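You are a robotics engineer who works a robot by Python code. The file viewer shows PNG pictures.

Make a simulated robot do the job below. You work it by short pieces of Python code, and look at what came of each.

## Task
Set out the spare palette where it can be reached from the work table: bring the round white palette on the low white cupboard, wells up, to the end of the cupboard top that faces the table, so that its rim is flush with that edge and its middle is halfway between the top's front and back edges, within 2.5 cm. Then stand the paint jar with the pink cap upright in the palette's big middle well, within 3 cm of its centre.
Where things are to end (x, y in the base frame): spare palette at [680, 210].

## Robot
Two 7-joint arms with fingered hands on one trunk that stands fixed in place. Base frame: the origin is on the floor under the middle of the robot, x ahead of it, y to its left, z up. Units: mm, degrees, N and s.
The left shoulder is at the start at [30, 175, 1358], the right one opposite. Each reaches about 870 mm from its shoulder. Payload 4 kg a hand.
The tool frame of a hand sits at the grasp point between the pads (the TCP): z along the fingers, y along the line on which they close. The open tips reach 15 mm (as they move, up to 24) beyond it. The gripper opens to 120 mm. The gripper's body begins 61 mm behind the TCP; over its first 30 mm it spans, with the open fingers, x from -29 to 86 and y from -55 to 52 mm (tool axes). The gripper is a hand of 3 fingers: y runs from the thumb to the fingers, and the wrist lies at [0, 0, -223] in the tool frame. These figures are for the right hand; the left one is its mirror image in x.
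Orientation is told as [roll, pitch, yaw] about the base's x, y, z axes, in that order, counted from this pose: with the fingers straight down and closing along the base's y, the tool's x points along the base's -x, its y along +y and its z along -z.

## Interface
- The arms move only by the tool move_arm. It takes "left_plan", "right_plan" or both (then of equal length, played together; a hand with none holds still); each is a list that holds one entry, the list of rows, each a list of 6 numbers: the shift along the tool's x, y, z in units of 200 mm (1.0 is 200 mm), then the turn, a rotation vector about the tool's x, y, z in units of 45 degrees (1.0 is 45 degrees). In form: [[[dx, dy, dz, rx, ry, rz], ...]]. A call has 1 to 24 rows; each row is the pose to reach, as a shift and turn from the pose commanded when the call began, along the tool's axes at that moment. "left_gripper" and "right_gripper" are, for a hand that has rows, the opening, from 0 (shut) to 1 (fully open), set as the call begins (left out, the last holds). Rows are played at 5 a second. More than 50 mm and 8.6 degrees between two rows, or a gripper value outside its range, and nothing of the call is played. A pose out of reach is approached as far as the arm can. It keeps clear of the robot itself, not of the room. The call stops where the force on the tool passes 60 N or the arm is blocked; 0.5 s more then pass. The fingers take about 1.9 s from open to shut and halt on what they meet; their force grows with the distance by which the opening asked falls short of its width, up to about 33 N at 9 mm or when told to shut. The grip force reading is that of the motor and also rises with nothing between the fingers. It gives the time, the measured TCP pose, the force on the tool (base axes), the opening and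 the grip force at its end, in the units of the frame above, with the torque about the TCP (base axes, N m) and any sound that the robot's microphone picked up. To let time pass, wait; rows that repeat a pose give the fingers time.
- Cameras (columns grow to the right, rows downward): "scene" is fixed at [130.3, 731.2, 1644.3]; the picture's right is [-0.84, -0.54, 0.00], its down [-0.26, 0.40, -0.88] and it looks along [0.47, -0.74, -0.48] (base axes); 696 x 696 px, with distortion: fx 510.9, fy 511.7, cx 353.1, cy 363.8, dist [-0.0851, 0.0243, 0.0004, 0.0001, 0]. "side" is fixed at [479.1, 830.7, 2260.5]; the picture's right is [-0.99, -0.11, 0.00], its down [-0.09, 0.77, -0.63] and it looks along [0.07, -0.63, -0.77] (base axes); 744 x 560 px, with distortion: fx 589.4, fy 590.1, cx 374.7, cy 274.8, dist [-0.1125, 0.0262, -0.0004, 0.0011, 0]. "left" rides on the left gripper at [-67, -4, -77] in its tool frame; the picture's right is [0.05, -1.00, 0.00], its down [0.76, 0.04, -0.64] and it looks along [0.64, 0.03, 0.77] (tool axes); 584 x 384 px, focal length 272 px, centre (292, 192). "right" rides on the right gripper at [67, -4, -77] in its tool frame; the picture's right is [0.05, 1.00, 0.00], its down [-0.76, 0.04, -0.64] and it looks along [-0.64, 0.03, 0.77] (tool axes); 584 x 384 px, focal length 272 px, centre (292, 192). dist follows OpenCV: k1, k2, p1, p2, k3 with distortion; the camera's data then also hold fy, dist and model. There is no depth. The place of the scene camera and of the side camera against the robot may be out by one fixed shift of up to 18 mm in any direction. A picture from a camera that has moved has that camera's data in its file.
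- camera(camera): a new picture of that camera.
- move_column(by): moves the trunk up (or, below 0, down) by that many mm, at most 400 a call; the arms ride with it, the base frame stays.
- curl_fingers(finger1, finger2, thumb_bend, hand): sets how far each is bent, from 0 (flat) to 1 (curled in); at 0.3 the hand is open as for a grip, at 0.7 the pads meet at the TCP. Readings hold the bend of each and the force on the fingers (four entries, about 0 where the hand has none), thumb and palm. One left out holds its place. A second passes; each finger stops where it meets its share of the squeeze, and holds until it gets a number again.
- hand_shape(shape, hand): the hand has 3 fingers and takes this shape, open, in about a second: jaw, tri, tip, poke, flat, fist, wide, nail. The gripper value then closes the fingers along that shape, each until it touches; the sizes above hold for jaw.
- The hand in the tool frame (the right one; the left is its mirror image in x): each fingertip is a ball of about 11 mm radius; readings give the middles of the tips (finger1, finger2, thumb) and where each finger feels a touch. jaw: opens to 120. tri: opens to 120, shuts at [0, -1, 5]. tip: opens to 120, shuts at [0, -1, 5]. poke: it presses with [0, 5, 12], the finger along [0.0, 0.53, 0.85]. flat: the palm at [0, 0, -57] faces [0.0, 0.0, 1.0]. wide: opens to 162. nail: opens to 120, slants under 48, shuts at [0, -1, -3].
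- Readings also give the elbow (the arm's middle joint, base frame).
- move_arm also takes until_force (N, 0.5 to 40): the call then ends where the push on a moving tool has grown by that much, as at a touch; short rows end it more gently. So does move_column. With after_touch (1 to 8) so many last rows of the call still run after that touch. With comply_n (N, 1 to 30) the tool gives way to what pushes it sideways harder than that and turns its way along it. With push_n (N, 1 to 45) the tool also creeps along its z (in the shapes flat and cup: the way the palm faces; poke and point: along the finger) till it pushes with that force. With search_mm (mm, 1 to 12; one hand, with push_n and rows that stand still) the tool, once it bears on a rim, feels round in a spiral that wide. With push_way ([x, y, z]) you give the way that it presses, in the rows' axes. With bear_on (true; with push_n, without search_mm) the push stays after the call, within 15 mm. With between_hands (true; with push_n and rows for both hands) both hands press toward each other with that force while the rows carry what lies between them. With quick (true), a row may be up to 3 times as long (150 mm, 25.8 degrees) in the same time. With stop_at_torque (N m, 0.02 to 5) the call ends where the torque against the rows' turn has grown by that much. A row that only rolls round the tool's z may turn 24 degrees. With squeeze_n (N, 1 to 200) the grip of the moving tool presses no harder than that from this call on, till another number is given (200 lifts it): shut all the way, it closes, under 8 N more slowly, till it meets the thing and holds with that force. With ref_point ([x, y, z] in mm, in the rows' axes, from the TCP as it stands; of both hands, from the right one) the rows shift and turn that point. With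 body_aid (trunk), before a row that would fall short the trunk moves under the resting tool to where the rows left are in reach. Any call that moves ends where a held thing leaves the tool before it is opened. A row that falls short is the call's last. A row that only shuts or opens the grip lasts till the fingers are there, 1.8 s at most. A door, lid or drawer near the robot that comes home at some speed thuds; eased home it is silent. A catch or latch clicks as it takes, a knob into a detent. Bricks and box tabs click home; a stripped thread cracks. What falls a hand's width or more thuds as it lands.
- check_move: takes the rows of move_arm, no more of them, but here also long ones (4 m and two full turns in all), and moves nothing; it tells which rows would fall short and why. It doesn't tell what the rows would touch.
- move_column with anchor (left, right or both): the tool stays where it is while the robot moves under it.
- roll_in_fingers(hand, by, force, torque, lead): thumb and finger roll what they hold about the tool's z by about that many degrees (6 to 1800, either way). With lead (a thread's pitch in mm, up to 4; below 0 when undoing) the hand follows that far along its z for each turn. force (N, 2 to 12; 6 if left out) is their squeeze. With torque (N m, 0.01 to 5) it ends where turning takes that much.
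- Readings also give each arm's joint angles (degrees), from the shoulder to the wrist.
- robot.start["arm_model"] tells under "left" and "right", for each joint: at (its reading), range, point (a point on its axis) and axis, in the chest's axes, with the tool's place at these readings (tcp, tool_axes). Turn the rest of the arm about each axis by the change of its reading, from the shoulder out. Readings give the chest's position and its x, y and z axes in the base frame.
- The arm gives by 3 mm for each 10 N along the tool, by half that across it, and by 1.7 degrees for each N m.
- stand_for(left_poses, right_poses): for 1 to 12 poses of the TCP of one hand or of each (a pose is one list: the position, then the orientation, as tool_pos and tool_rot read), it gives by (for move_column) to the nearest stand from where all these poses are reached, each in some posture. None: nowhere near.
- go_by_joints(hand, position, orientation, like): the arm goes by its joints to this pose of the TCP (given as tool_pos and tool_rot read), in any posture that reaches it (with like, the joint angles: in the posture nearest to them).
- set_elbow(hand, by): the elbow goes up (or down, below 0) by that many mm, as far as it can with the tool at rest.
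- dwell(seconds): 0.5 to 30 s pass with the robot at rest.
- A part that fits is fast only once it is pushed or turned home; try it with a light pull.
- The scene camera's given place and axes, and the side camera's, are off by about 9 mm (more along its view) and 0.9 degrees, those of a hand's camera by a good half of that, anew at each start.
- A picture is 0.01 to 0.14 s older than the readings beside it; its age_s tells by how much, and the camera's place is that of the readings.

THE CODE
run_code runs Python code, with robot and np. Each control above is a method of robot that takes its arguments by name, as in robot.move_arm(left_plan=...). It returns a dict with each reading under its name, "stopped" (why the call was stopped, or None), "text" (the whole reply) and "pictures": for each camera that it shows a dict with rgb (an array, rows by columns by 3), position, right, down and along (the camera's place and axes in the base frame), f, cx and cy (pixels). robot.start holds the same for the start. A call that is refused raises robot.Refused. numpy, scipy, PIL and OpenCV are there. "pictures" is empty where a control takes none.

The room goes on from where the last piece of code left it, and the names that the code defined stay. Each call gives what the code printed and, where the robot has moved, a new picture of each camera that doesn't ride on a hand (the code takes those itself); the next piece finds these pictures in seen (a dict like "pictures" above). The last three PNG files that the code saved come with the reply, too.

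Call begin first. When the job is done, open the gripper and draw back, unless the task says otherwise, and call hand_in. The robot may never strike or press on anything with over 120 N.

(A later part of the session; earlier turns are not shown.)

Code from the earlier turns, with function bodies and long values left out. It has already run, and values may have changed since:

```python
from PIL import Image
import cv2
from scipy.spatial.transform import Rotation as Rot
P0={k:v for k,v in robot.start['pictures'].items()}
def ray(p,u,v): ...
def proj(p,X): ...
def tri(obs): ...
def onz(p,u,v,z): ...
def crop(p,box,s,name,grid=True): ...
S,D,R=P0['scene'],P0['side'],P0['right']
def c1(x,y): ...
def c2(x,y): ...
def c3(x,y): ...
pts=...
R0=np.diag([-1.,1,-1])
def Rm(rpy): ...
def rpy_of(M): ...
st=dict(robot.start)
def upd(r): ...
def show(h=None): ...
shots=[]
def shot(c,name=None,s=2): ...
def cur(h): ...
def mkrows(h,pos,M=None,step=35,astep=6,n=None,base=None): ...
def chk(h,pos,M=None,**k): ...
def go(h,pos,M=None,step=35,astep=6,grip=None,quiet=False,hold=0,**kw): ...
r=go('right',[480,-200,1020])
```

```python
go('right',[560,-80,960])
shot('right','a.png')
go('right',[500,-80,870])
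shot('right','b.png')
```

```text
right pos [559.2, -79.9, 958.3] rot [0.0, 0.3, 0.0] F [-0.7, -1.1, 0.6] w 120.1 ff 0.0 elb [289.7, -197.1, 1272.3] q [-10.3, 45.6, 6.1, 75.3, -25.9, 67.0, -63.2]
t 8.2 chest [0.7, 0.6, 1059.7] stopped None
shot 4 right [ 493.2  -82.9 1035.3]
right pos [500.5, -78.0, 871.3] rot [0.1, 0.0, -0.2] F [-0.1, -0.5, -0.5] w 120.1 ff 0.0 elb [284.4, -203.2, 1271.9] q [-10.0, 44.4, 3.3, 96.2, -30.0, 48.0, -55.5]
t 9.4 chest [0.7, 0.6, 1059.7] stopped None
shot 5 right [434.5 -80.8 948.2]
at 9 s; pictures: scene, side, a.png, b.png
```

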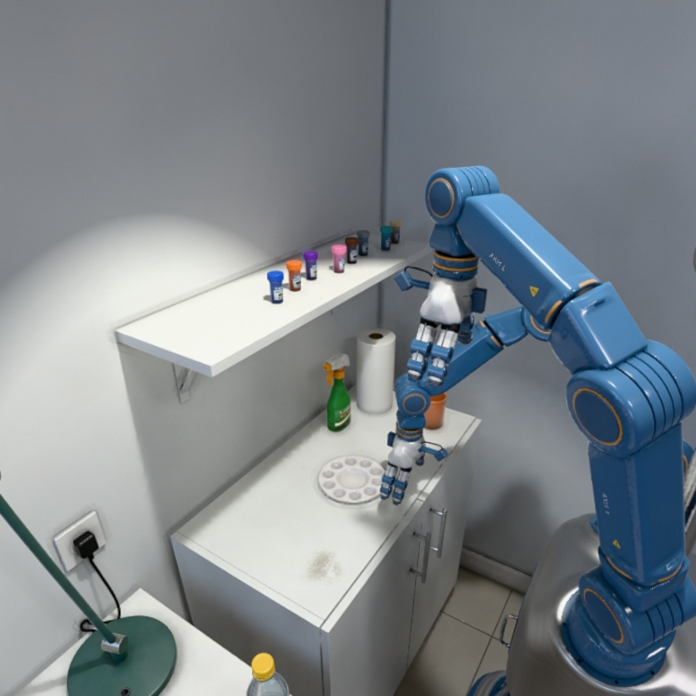

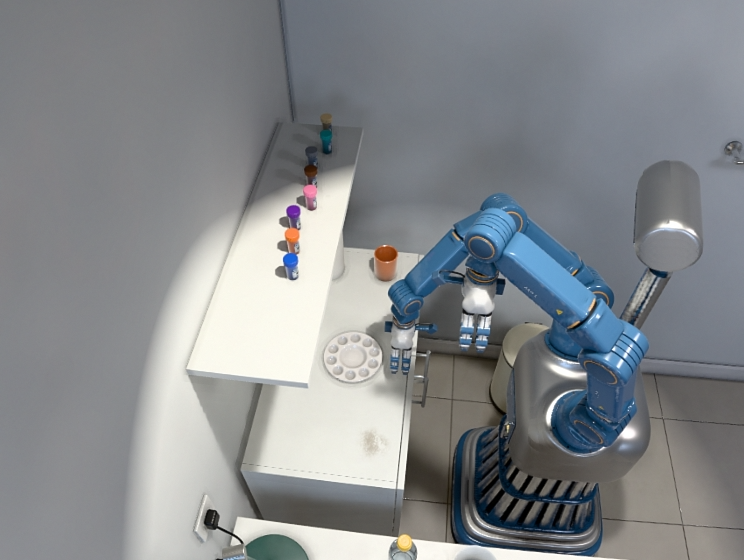

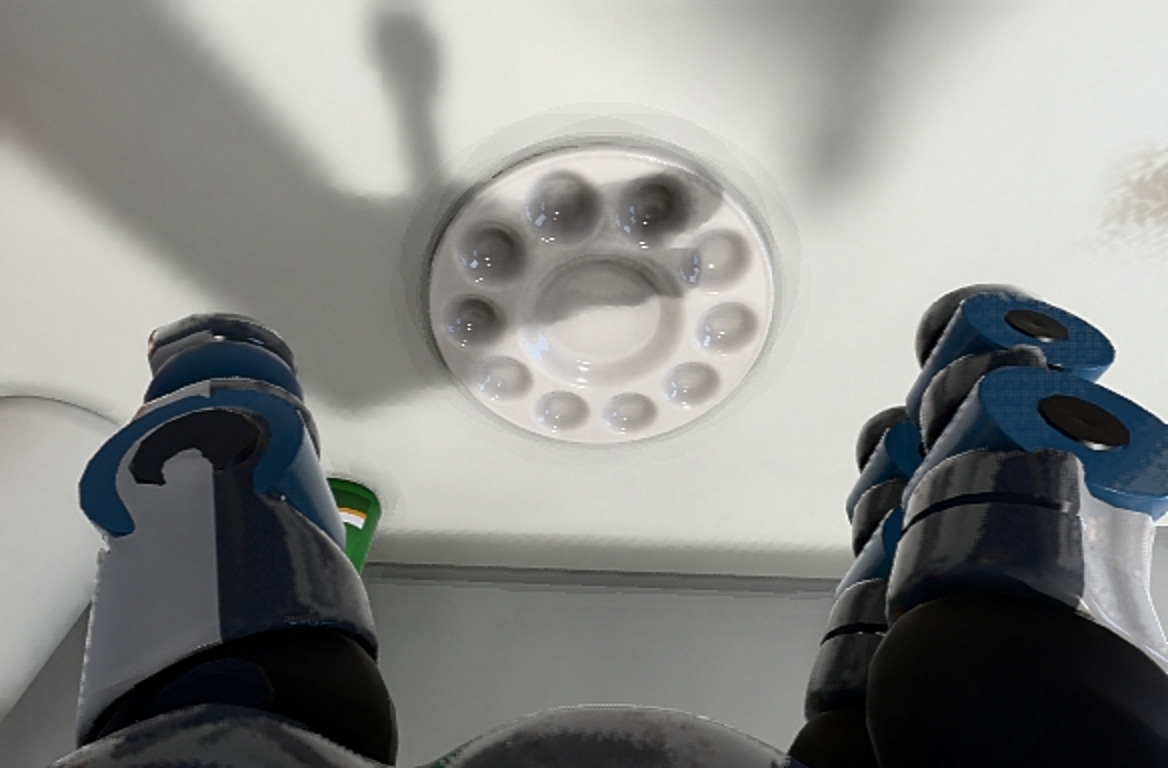

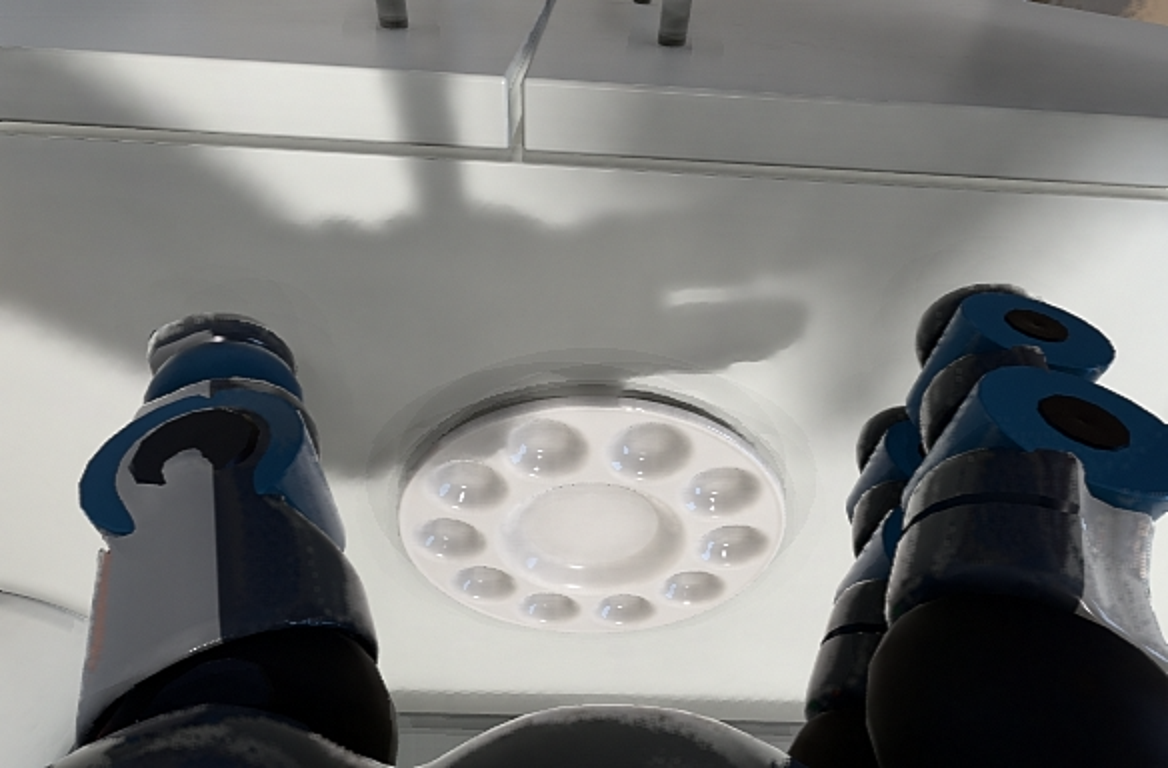

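```python
W={2:[(681,259),(721,261),(748,283),(751,314),(732,342),(701,356),(665,356),(639,337),(631,309),(647,280)],
3:[(760,303),(824,306),(861,338),(858,383),(823,422),(773,442),(722,440),(685,416),(675,377),(702,333)],
4:[(563,205),(653,207),(718,259),(727,327),(692,385),(630,413),(562,412),(504,378),(473,322),(491,253)],
5:[(547,446),(651,449),(724,492),(733,544),(693,587),(625,608),(551,606),(484,582),(450,538),(469,486)]}
XX=[]
for i in range(10):
    X,e=tri([(shots[k],W[k][i][0]/2,W[k][i][1]/2) for k in W]);XX.append(X);print(X,e)
XX=np.array(XX);print(XX.mean(0),np.linalg.norm(XX-XX.mean(0),axis=1))
F={'doormid_front':{0:(656,60),1:(671,86),2:(694,126),3:(799,80),5:(516,79)},
'doormid_back':{0:(657,74),1:(670,102),2:(691,146),3:(791,117),5:(516,152)},
'FLdoor':{0:(962,79),1:(1033,109),2:(1140,153)},
'FLtop':{0:(958,95),1:(1026,127),2:(1128,176)},
'FRdoor':{0:(344,40),1:(294,62),2:(221,98)},
'BL':{0:(847,342),1:(877,398)}}
for k,v in F.items(): print(k,tri([(shots[i],a/2,b/2) for i,(a,b) in v.items()]))
for z in (800,810):
    print(z,[onz(shots[4],a/2,b/2,z) for a,b in [(430,290),(775,305),(603,146),(600,443)]])
    print(z,[onz(shots[5],a/2,b/2,z) for a,b in [(399,510),(785,520),(595,396),(590,632)]])
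```

```text
[582.5 -86.8 808.1] [0.7, 0.8, 1.1, 0.4]
[581.1 -48.2 809.8] [0.4, 0.5, 1.0, 0.2]
[603.7 -15.8 809.8] [0.6, 0.7, 0.6, 0.2]
[640.8  -3.2 808.9] [0.7, 0.1, 0.5, 0.2]
[679.  -14.2 808.3] [0.8, 0.3, 0.8, 0.1]
[699.8 -45.5 809.4] [1.6, 0.7, 1.2, 0.4]
[702.9 -84.  807.4] [1.0, 0.4, 1.2, 0.5]
[ 678.4 -116.4  808.7] [1.7, 0.4, 1.5, 0.6]
[ 643.3 -129.4  808.3] [1.5, 0.7, 1.7, 0.8]
[ 606.3 -118.   809. ] [0.4, 1.2, 1.1, 0.7]
[641.78 -66.15 808.77] [62.77730322 63.28764334 63.13691313 62.95776203 63.90893365 61.58847132
 63.68794077 62.17790444 63.27000711 62.82758789]
doormid_front (array([463.3, -96. , 797.4]), [2.6, 1.4, 1.6, 1.0, 0.9])
doormid_back (array([478.7, -95.4, 801.1]), [1.7, 2.2, 0.8, 1.3, 1.8])
FLdoor (array([464. , 303.5, 796.7]), [1.7, 1.4, 0.5])
FLtop (array([483.1, 307.6, 795.9]), [1.4, 2.1, 0.7])
FRdoor (array([ 462.4, -489.7,  798.9]), [1.7, 1.3, 0.8])
BL (array([902.3, 319.6, 775.1]), [1.3, 1.3])
800 [array([ 633.2, -151.3,  800. ]), array([632.5,  20.7, 800. ]), array([561.2, -71.4, 800. ]), array([736.3, -59.8, 800. ])]
800 [array([ 636.3, -152. ,  800. ]), array([634. ,  20.5, 800. ]), array([564.5, -69.9, 800. ]), array([745.7, -60.6, 800. ])]
810 [array([ 627.3, -148.4,  810. ]), array([626.5,  16.3, 810. ]), array([558.3, -71.9, 810. ]), array([725.9, -60.8, 810. ])]
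810 [array([ 622.7, -147.2,  810. ]), array([620.5,  13.7, 810. ]), array([555.7, -70.7, 810. ]), array([724.7, -62. , 810. ])]
at 9 s; pictures: none, as the robot has not moved
```

```python
go('right',[430,-220,950],[0,0,0])
ims=[]
for shp in ['tip','tri','jaw']:
    r=upd(robot.hand_shape(shape=shp,hand='right')); print(shp,'open',st['right_fingertips'],st['right_grip_width'])
    for g in (0.45,0.22):
        r=upd(robot.move_arm(right_plan=[[[0]*6]],right_gripper=g)); print(shp,g,st['right_fingertips'],st['right_grip_width'],st['right_bend'])
    ims.append(robot.camera(camera='right')['pictures']['right']['rgb'])
r=upd(robot.hand_shape(shape='poke',hand='right')); print('poke',st['right_fingertips'],st['right_bend'])
ims.append(robot.camera(camera='right')['pictures']['right']['rgb'])
r=upd(robot.hand_shape(shape='jaw',hand='right'))
Image.fromarray(np.vstack([np.hstack(ims[:2]),np.hstack(ims[2:])])).save('a.png')
```

```text
right pos [432.0, -218.5, 949.5] rot [0.2, 0.0, -0.1] F [0.0, 0.4, 0.8] w 120.1 ff 0.1 elb [177.4, -280.9, 1342.0] q [3.0, 20.4, 3.2, 111.7, -27.4, 51.3, -72.0]
t 11.0 chest [0.7, 0.7, 1059.7] stopped None
tip open [[15.0, 69.9, 5.3], [-15.1, 69.7, 5.2], [0.5, -72.3, 3.9]] 120.1
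tip 0.45 [[15.3, 37.3, 5.2], [-15.1, 37.0, 5.3], [0.2, -38.1, 3.6]] 53.4 [0.52, 0.52, 0.52]
tip 0.22 [[13.8, 23.7, 4.7], [-14.7, 22.9, 4.7], [-0.3, -24.4, 3.6]] 24.8 [0.62, 0.62, 0.62]
tri open [[15.0, 67.8, 6.5], [-13.9, 68.4, 6.0], [-0.1, -70.1, 3.9]] 118.8
tri 0.45 [[14.3, 37.3, 4.0], [-15.5, 36.4, 4.1], [0.4, -37.2, 3.4]] 53.1 [0.52, 0.52, 0.53]
tri 0.22 [[14.8, 22.2, 3.8], [-15.2, 22.5, 3.8], [0.1, -22.7, 1.6]] 26.3 [0.63, 0.63, 0.62]
jaw open [[14.6, 68.0, 6.3], [-14.2, 68.1, 6.3], [-0.8, -66.9, 3.4]] 117.1
jaw 0.45 [[14.7, 37.5, 4.8], [-14.7, 36.7, 4.5], [-0.4, -38.3, 3.2]] 54.0 [0.52, 0.52, 0.52]
jaw 0.22 [[14.9, 23.2, 4.0], [-14.4, 23.8, 4.3], [0.3, -25.3, 3.1]] 27.5 [0.62, 0.62, 0.61]
poke [[14.9, 26.0, -16.5], [-15.0, 24.9, -17.2], [0.0, 0.8, 0.7]] [0.78, 0.79, 0.3]
at 27 s; pictures: scene, side, a.png
```

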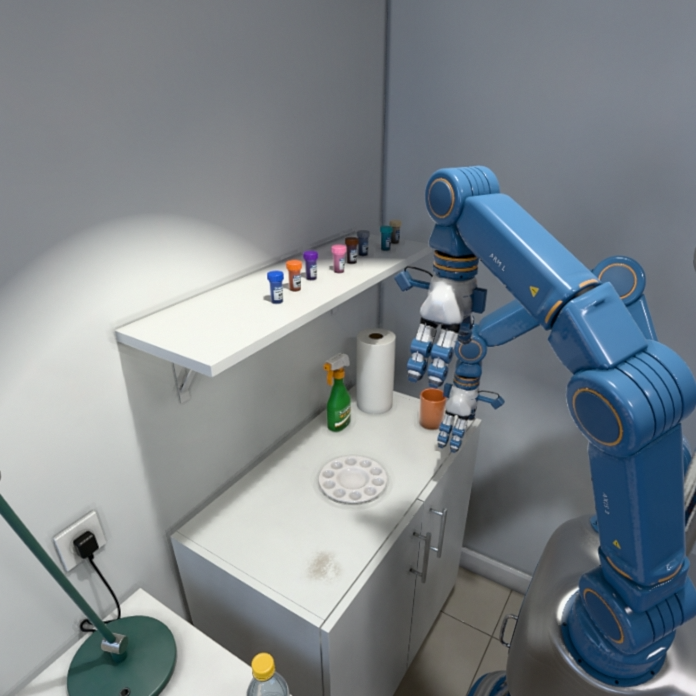

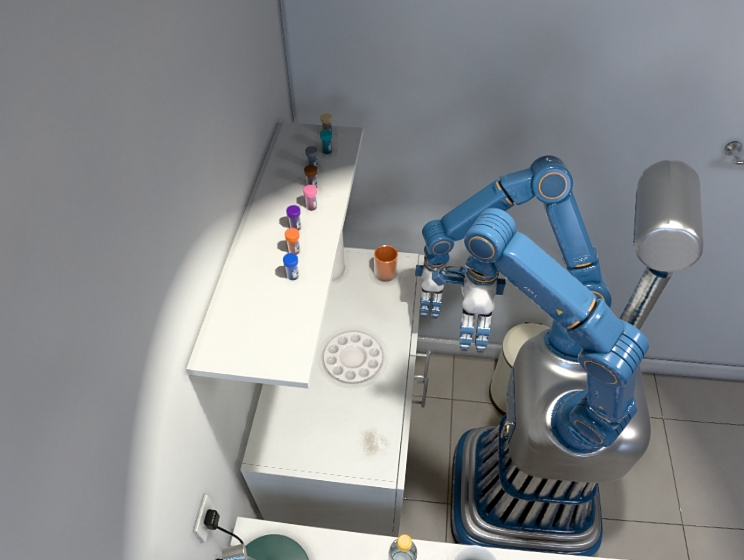

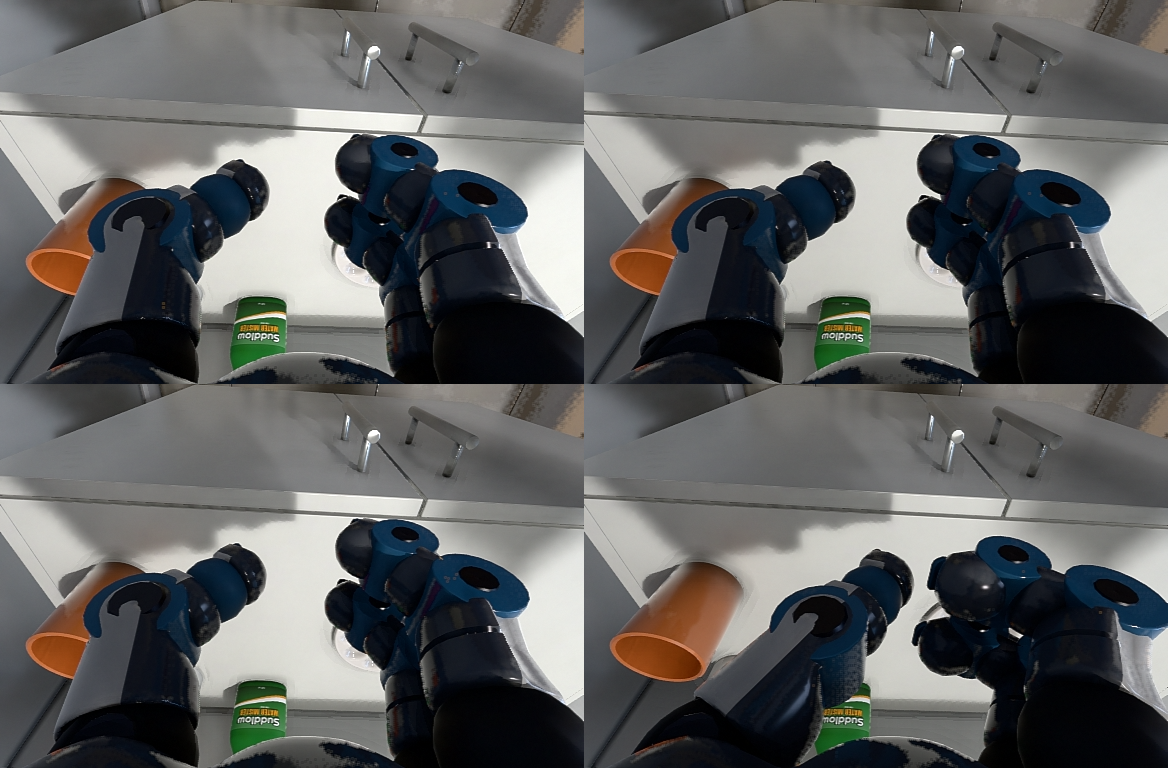

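```python
go('right',[440,-240,930],[0,0,40],grip=1.0)
chk('left',[430,170,1000],[0,-20,0])
go('left',[430,170,1000],[0,-20,0])
chk('left',[620,200,960],[0,-20,0])
```

```text
right pos [438.7, -240.6, 930.8] rot [-0.1, 0.2, 40.3] F [-0.6, -0.8, 0.8] w 119.4 ff 0.1 elb [189.4, -302.2, 1328.8] q [11.7, 22.7, 9.2, 110.6, -31.6, 50.4, -112.3]
t 28.7 chest [0.6, 0.7, 1059.7] stopped None
every row is in reach
left fingertips at the last pose, as now bent (base frame): [[445.0, 241.0, 1001.0], [417.0, 241.0, 991.0], [431.0, 98.0, 998.0]]
left pos [430.8, 170.3, 1000.8] rot [-0.3, -19.9, -0.2] F [1.1, -0.1, 0.1] w 120.1 ff 0.0 elb [109.9, 264.9, 1374.4] q [-23.6, 8.2, -15.0, 125.6, -36.3, 34.2, 123.6]
t 31.2 chest [0.6, 0.6, 1059.7] stopped None
every row is in reach
left fingertips at the last pose, as now bent (base frame): [[634.0, 272.0, 961.0], [606.0, 272.0, 951.0], [620.0, 129.0, 957.0]]
at 31 s; pictures: scene, side
```

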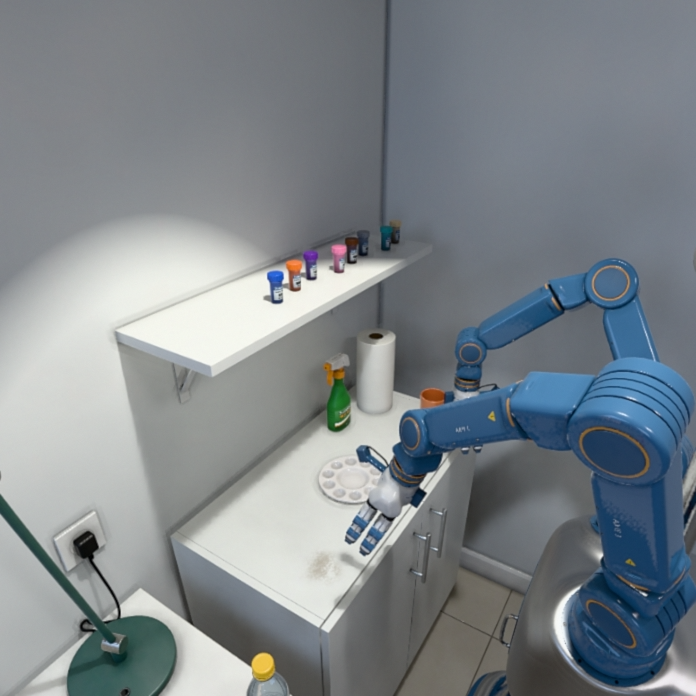

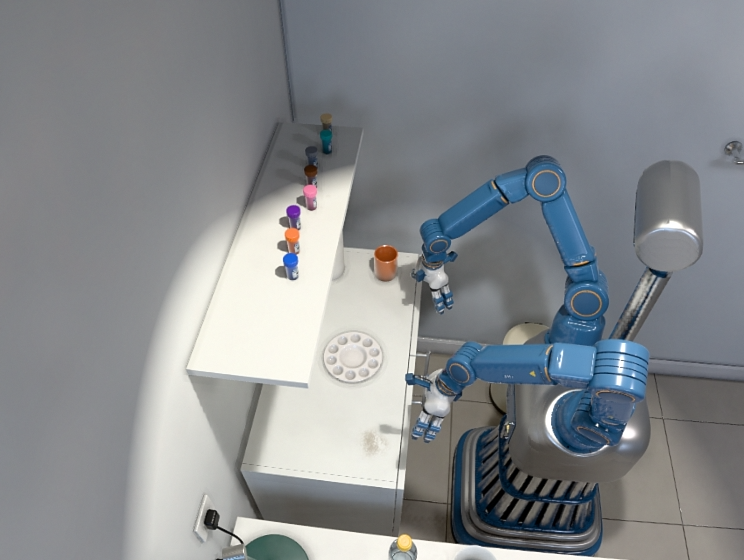

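```python
go('left',[600,200,950],[0,-30,0])
shot('left','a.png')
go('left',[700,280,990],[0,-45,0])
shot('left','b.png')
shot('right','c.png')
```

```text
left pos [598.0, 201.6, 949.8] rot [0.5, -29.9, 0.0] F [0.5, -0.7, 0.9] w 120.1 ff 0.1 elb [232.6, 236.0, 1317.8] q [-11.6, 32.4, -14.5, 100.6, -32.9, 20.0, 114.4]
t 32.9 chest [0.4, 0.5, 1059.7] stopped None
shot 6 left [ 617.3  196.2 1050.2]
left pos [700.1, 278.6, 992.3] rot [-0.3, -45.1, 0.3] F [-1.3, -1.2, -0.1] w 120.1 ff 0.0 elb [260.6, 279.4, 1278.1] q [5.3, 37.9, -3.5, 82.0, -28.6, 14.1, 99.7]
t 34.2 chest [0.7, 0.6, 1059.7] stopped None
shot 7 left [ 693.3  277.1 1093.4]
shot 8 right [ 389.6 -286.5 1008.6]
at 34 s; pictures: scene, side, a.png, b.png, c.png
```

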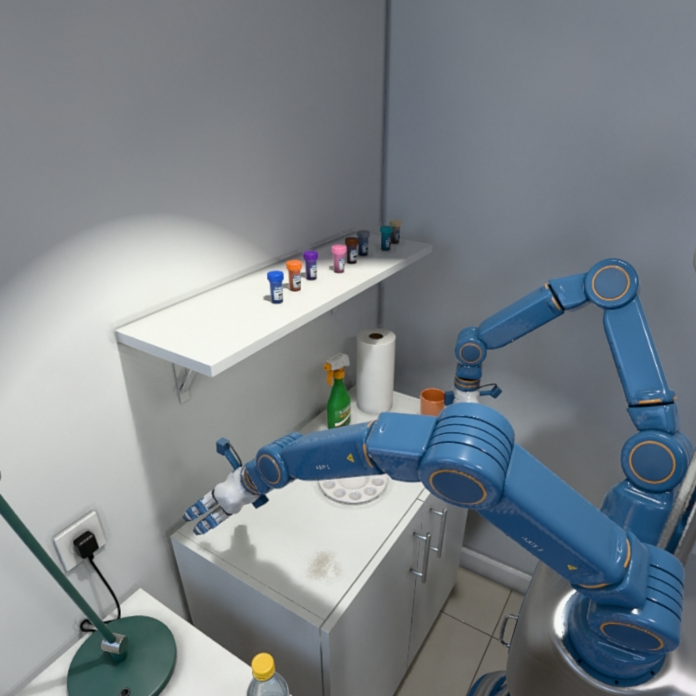

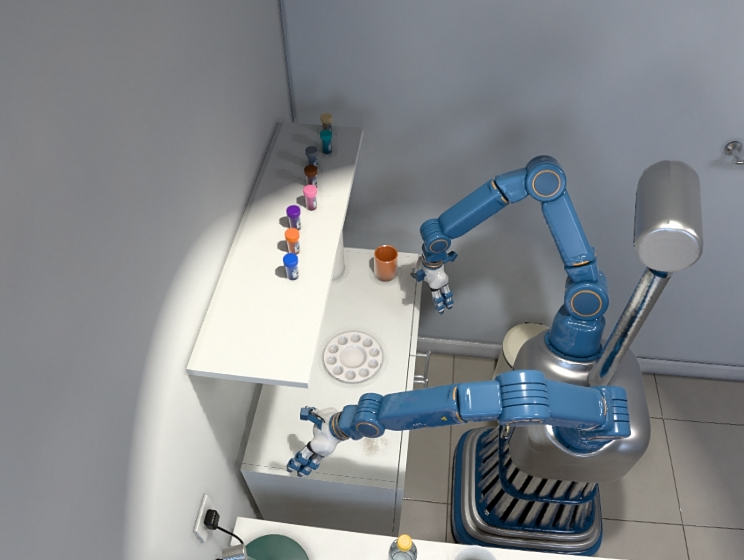

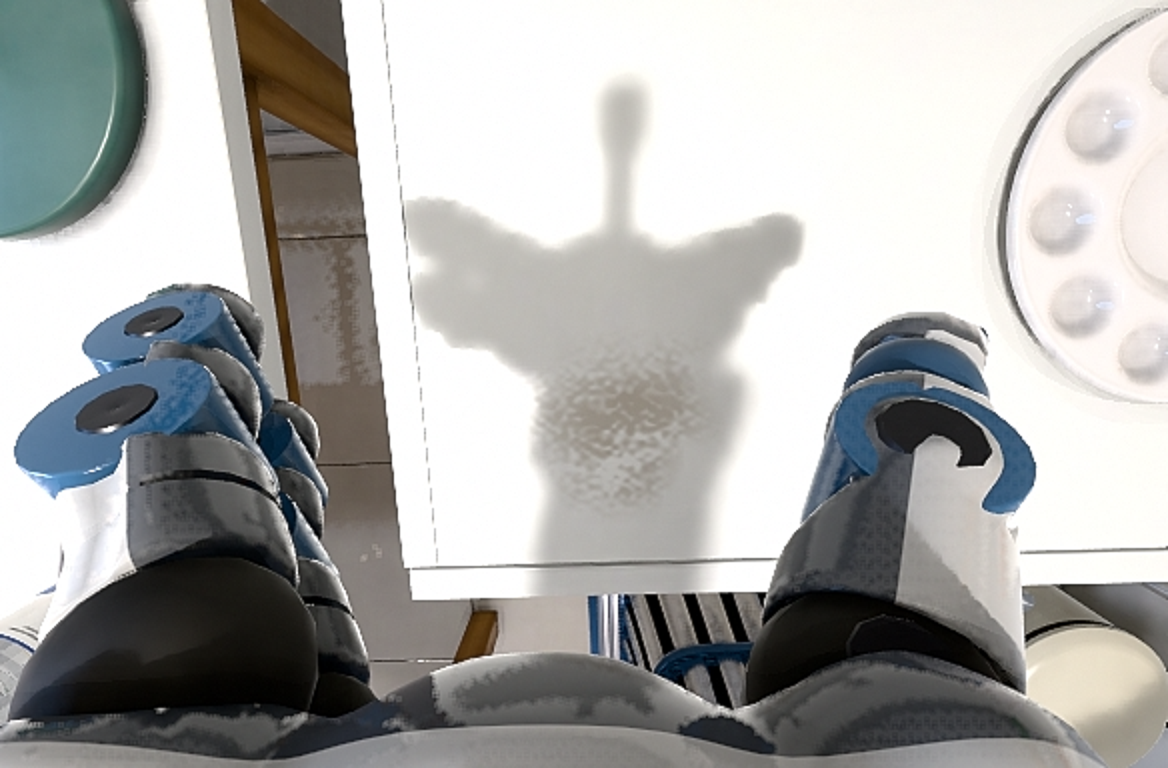

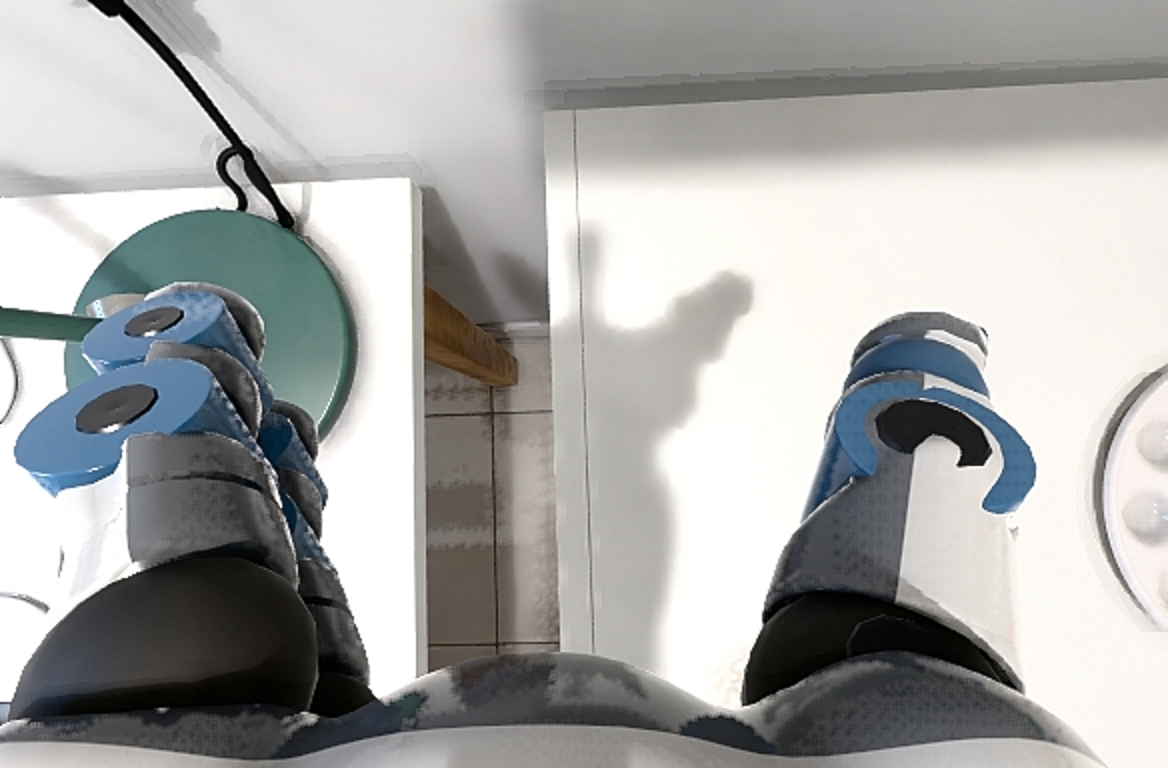

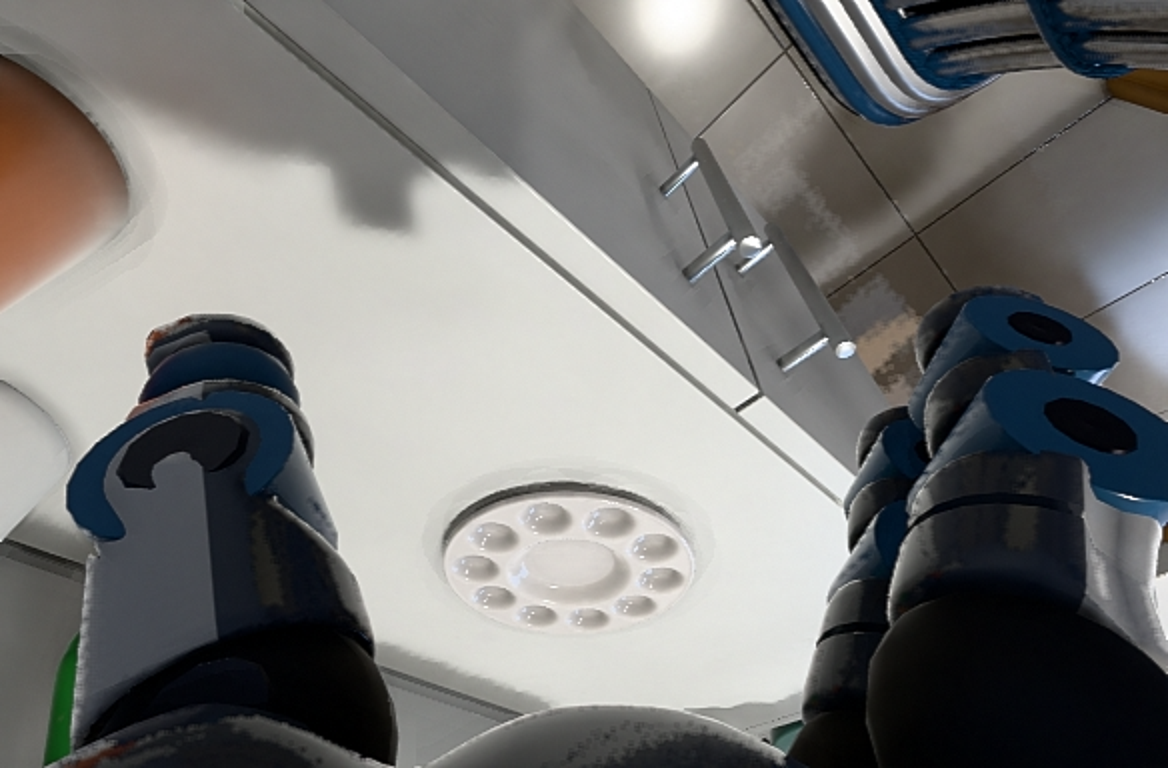

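```python
for z in (797,800):
    print(z,'s6',[onz(shots[6],a/2,b/2,z) for a,b in [(341,0),(410,569),(412,600),(1060,584),(1060,550)]])
    print(z,'s7',[onz(shots[7],a/2,b/2,z) for a,b in [(544,112),(561,650),(1160,79)]])
print('wells by left',[onz(shots[6],a/2,b/2,809) for a,b in [(1101,126),(1064,219),(1084,305)]], onz(shots[6],1004/2,230/2,810))
print('pal by right',onz(shots[8],568/2,566/2,809))
go('left',[600,100,930],[0,-20,0],grip=0.0)
go('left',[644,-72,870],[0,-20,0],hold=2)
print(st['left_fingertips'],st['left_finger forces'])
def tips(h):
    p,M=cur(h); return (p+np.array(st[h+'_fingertips'])@M.T).round(1)
print(tips('left'))
shot('left','a.png');shot('right','b.png')
```

```text
797 s6 [array([741.7, 303.1, 797. ]), array([479.5, 299.6, 797. ]), array([462.2, 300.3, 797. ]), array([463.9, -22.5, 797. ]), array([481.9, -20.5, 797. ])]
797 s7 [array([877.6, 303.7, 797. ]), array([580.4, 303.6, 797. ]), array([877.1, -39.1, 797. ])]
800 s6 [array([740.2, 301.9, 800. ]), array([481.1, 298.4, 800. ]), array([464.1, 299.1, 800. ]), array([465.7, -19.9, 800. ]), array([483.5, -18. , 800. ])]
800 s7 [array([875.7, 303.4, 800. ]), array([581.5, 303.3, 800. ]), array([875.3, -35.9, 800. ])]
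wells by left [array([672.1,  -6.5, 809. ]), array([636.5,   4.1, 809. ]), array([600.6,  -8.1, 809. ])] [633.1  28.6 810. ]
pal by right [631.3 -72.9 809. ]
left pos [601.2, 100.0, 927.8] rot [0.1, -20.3, 0.2] F [0.6, -0.6, 0.3] w 82.1 ff 0.1 elb [268.1, 176.6, 1293.6] q [-19.3, 42.6, -12.1, 89.4, -26.6, 34.5, 118.4]
t 36.0 chest [1.6, -0.5, 1057.3] stopped None
left pos [643.7, -70.8, 869.8] rot [-0.2, -19.8, -0.2] F [0.9, -0.6, 0.2] w 20.2 ff 0.1 elb [319.1, 67.8, 1192.2] q [-28.5, 68.0, -9.6, 59.4, -24.0, 45.1, 127.9]
t 38.1 chest [-0.8, -0.0, 1057.5] stopped None
[[-15.0, 20.6, 5.3], [15.0, 21.3, 5.4], [0.4, -21.0, 2.8]] [0.0, 0.0, 0.0, 0.0, 0.0, 0.1]
[[659.7 -50.3 869.8]
 [631.5 -49.5 859.6]
 [644.2 -91.8 867.1]]
shot 9 left [679.8 -75.2 962.9]
shot 10 right [ 389.6 -286.5 1008.6]
at 39 s; pictures: scene, side, a.png, b.png
```

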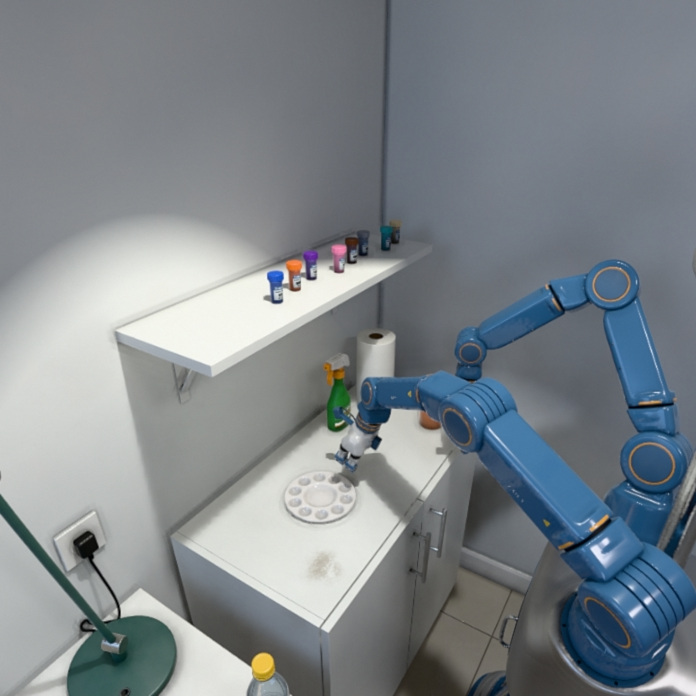

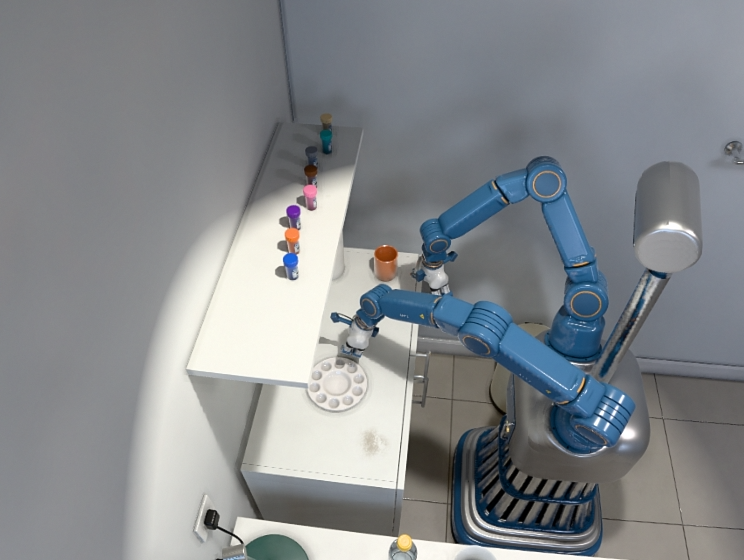

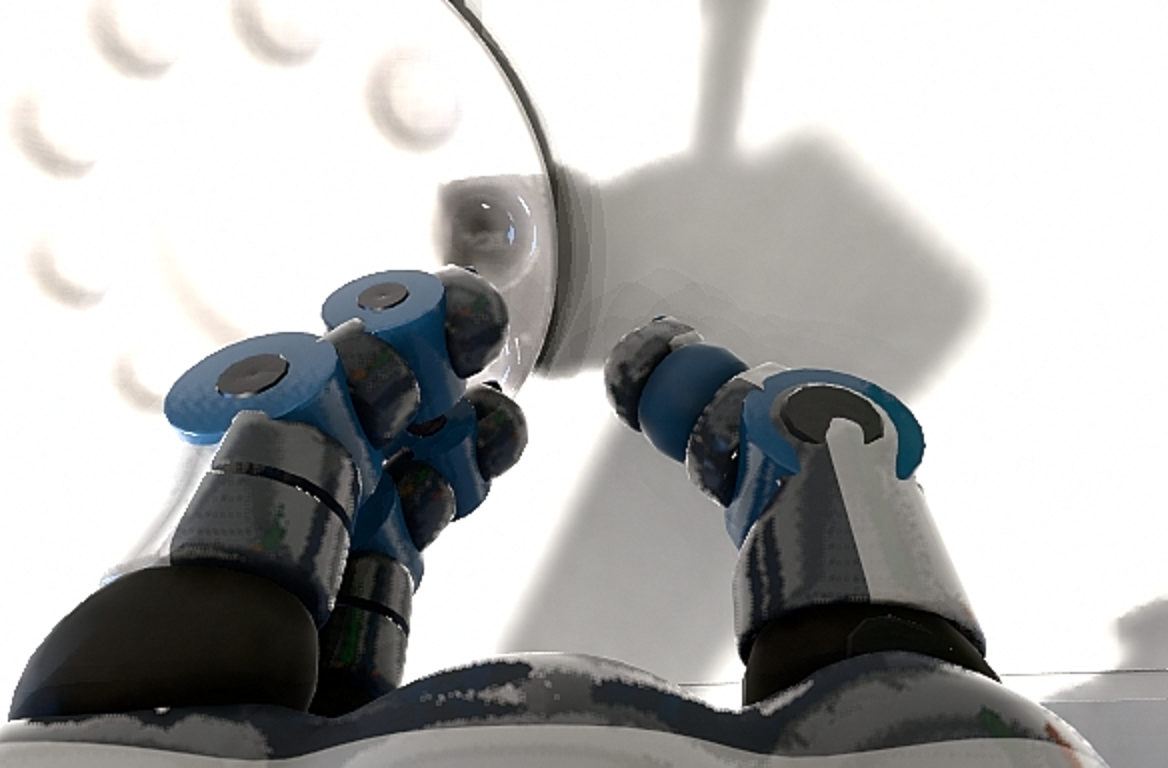

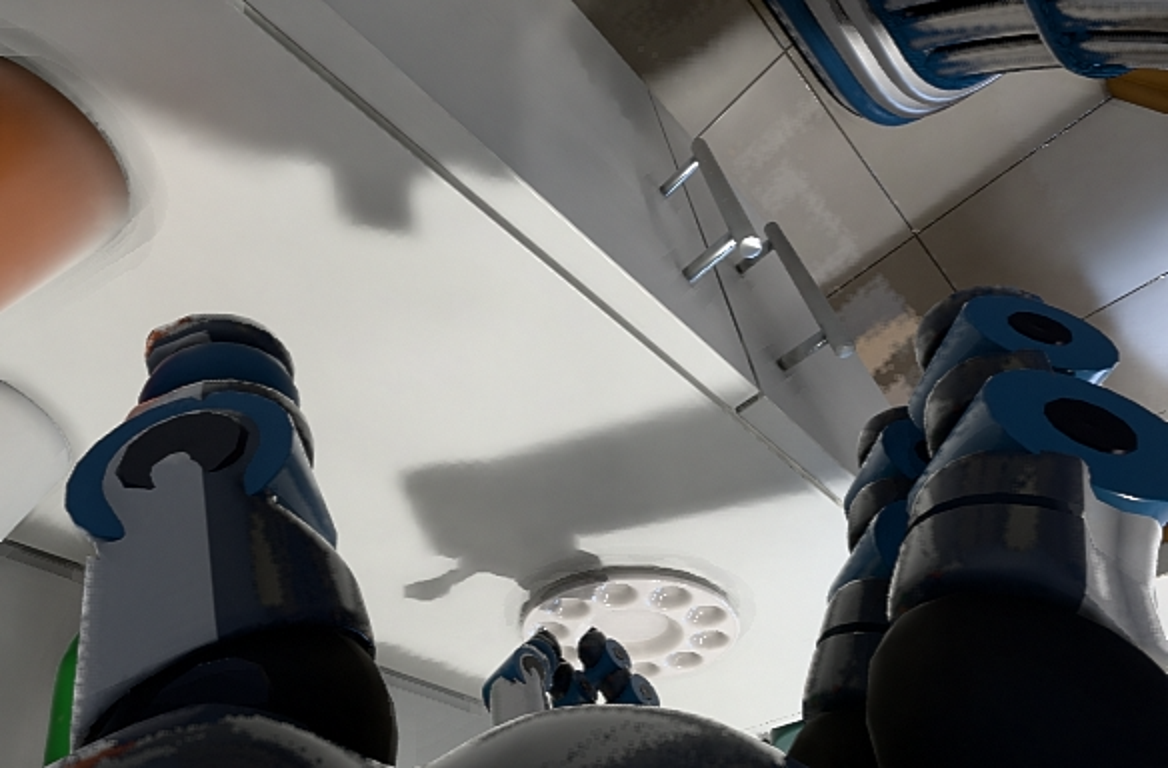

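```python
print(r['text'] if False else '')
a=shot('scene')
r=upd(robot.dwell(seconds=2)); print(r['text'])
b=shot('scene')
go('left',[640,20,940],[0,-30,0],grip=1.0,hold=4)
shot('left','a.png');shot('right','b.png')
Image.fromarray(np.hstack([cv2.resize(x['rgb'][420:560,240:420],None,fx=3,fy=3,interpolation=cv2.INTER_CUBIC) for x in (a,b)])).save('c.png')
```

```text
shot 11 scene [ 130.3  731.2 1644.3]
time: 40.6
left_tool_pos: [643.7, -70.8, 869.5]
left_tool_rot: [-0.2, -19.7, -0.2]
left_wrist_force: [-0.1, -0.2, 0.8]
left_mean force: [-0.06, 0.19, -0.03]
left_wrist_torque: [0.0, 0.0, -0.03]
left_grip_width: 0.2
left_finger_force: 33.0
left_shape: jaw
left_bend: [0.73, 0.73, 0.7]
left_finger forces: [0.1, 0.0, 0.1, 0.0, 0.0, 0.0]
left_fingertips: [[-16.6, 4.2, 5.2], [17.1, 3.6, 4.8], [0.1, -7.4, 1.0]]
left_joint angles: [-28.4, 68.1, -9.6, 59.3, -24.0, 45.2, 127.8]
left_elbow: [319.1, 67.8, 1192.2]
right_tool_pos: [440.2, -242.4, 930.0]
right_tool_rot: [0.0, 0.3, 40.2]
right_wrist_force: [0.4, 0.1, 0.0]
right_mean force: [-0.13, -0.08, 0.12]
right_wrist_torque: [0.01, 0.01, -0.02]
right_grip_width: 119.0
right_finger_force: 0.2
right_shape: jaw
right_bend: [0.3, 0.29, 0.26]
right_finger forces: [0.0, 0.0, 0.1, 0.0, 0.0, 0.0]
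right_fingertips: [[15.0, 70.7, 5.3], [-15.3, 70.6, 4.5], [0.3, -72.3, 4.2]]
right_joint angles: [11.7, 22.4, 9.4, 110.3, -31.3, 51.0, -112.5]
right_elbow: [184.7, -303.0, 1324.1]
trunk travel left (down, up): [-120.0, 420.0]
chest position: [-0.7, 0.1, 1057.5]
chest axes: [[1.0, 0.0, -0.0004], [0.0, 1.0, 0.0], [0.0004, 0.0, 1.0]]
shot 12 scene [ 130.3  731.2 1644.3]
left pos [638.4, 22.5, 938.7] rot [0.2, -29.8, 0.1] F [0.3, 0.5, 0.0] w 119.3 ff 0.1 elb [273.7, 122.2, 1282.5] q [-29.4, 49.2, -16.4, 83.6, -31.8, 29.2, 131.0]
t 42.5 chest [-0.7, 0.1, 1057.1] stopped None
shot 13 left [ 657.4   18.3 1038.8]
shot 14 right [ 389.6 -286.6 1008.5]
at 43 s; pictures: scene, side, a.png, b.png, c.png
```

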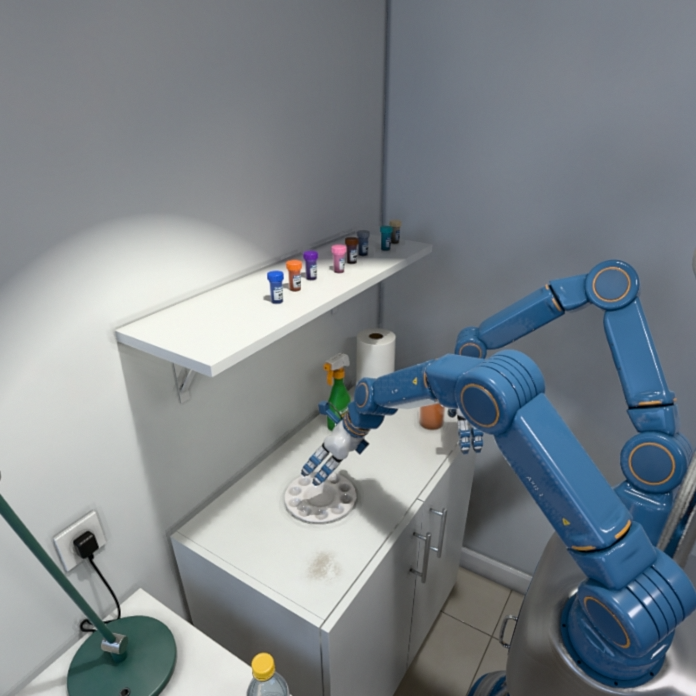

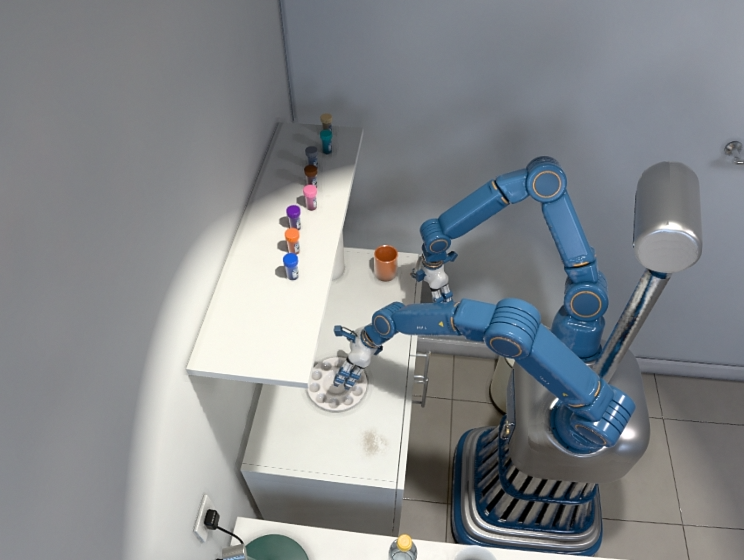

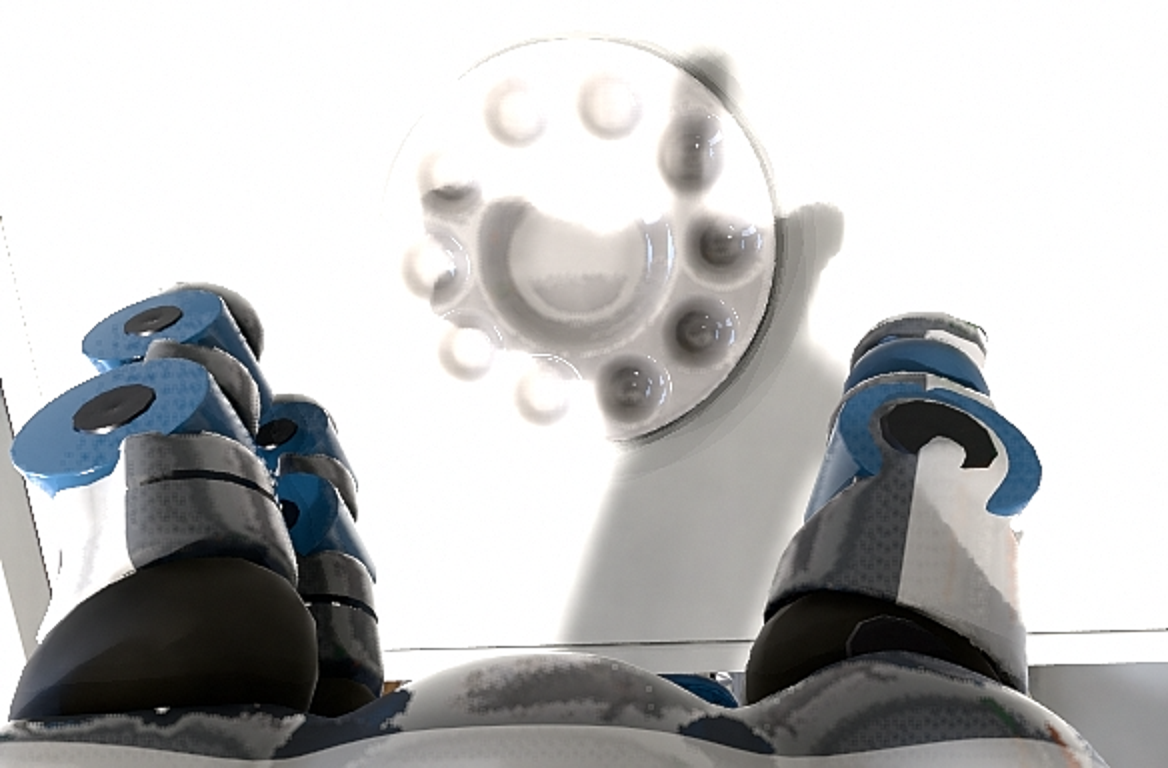

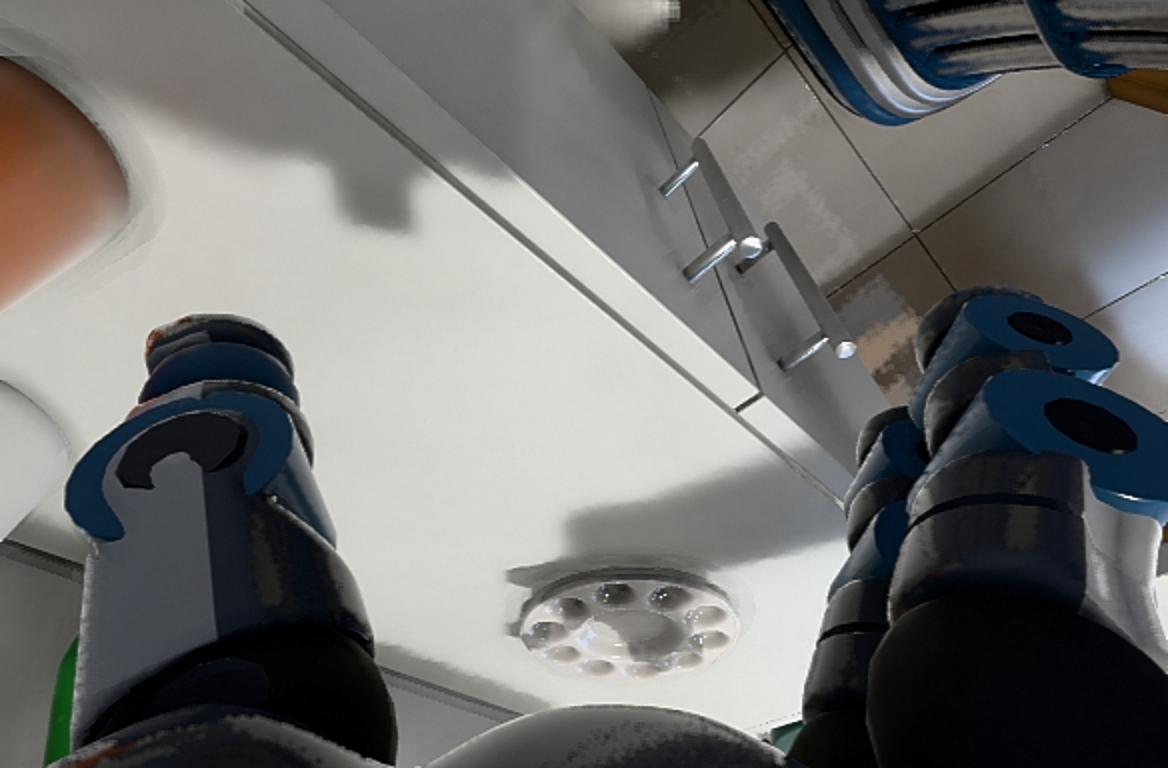

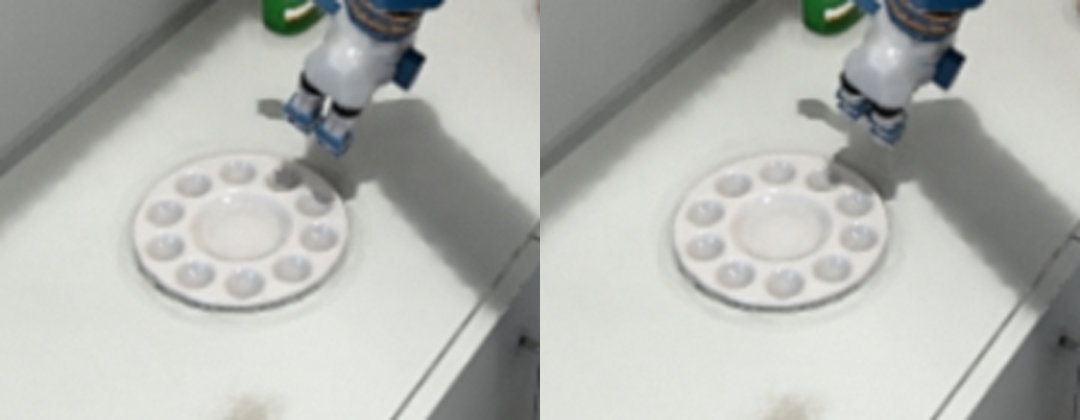

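```python
wl=[(516,112),(610,106),(691,153),(723,244),(702,331),(632,389),(546,388),(468,347),(436,266),(451,181)]
X=np.array([onz(shots[13],a/2,b/2,809) for a,b in wl]);c=X.mean(0);print(c,np.linalg.norm(X-c,axis=1).round(1))
print('right cam',onz(shots[14],630/2,628/2,809))
print('rim',[np.linalg.norm(onz(shots[13],a/2,b/2,810)-c).round(1) for a,b in [(590,38),(777,240),(630,440)]])
r=upd(robot.move_arm(left_plan=[[[0]*6]],left_gripper=0.04))
go('left',[c[0]+5,c[1]-8,850],[0,-20,0],hold=2)
print(tips('left'),st['left_fingertips'])
shot('left','a.png');shot('right','b.png')
```

```text
[669.94  27.03 809.  ] [60.1 58.5 60.1 59.7 60.9 60.8 57.3 60.2 58.9 58.8]
right cam [661.4  18.1 809. ]
rim [np.float64(81.1), np.float64(81.1), np.float64(81.7)]
left pos [673.0, 18.4, 850.8] rot [-0.1, -20.2, -0.2] F [-0.7, -0.4, -1.1] w 4.8 ff 0.0 elb [333.6, 121.9, 1188.7] q [-18.9, 65.9, -8.5, 61.3, -25.2, 40.9, 120.1]
t 47.4 chest [-0.9, -0.0, 1057.1] stopped None
[[689.1  31.7 852. ]
 [659.1  31.3 841.1]
 [673.8   3.2 847.1]] [[-15.5, 13.4, 4.4], [16.4, 12.9, 4.3], [0.5, -15.2, 3.8]]
shot 15 left [708.6  14.4 946.6]
shot 16 right [ 389.5 -286.6 1008.6]
at 47 s; pictures: scene, side, a.png, b.png
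```

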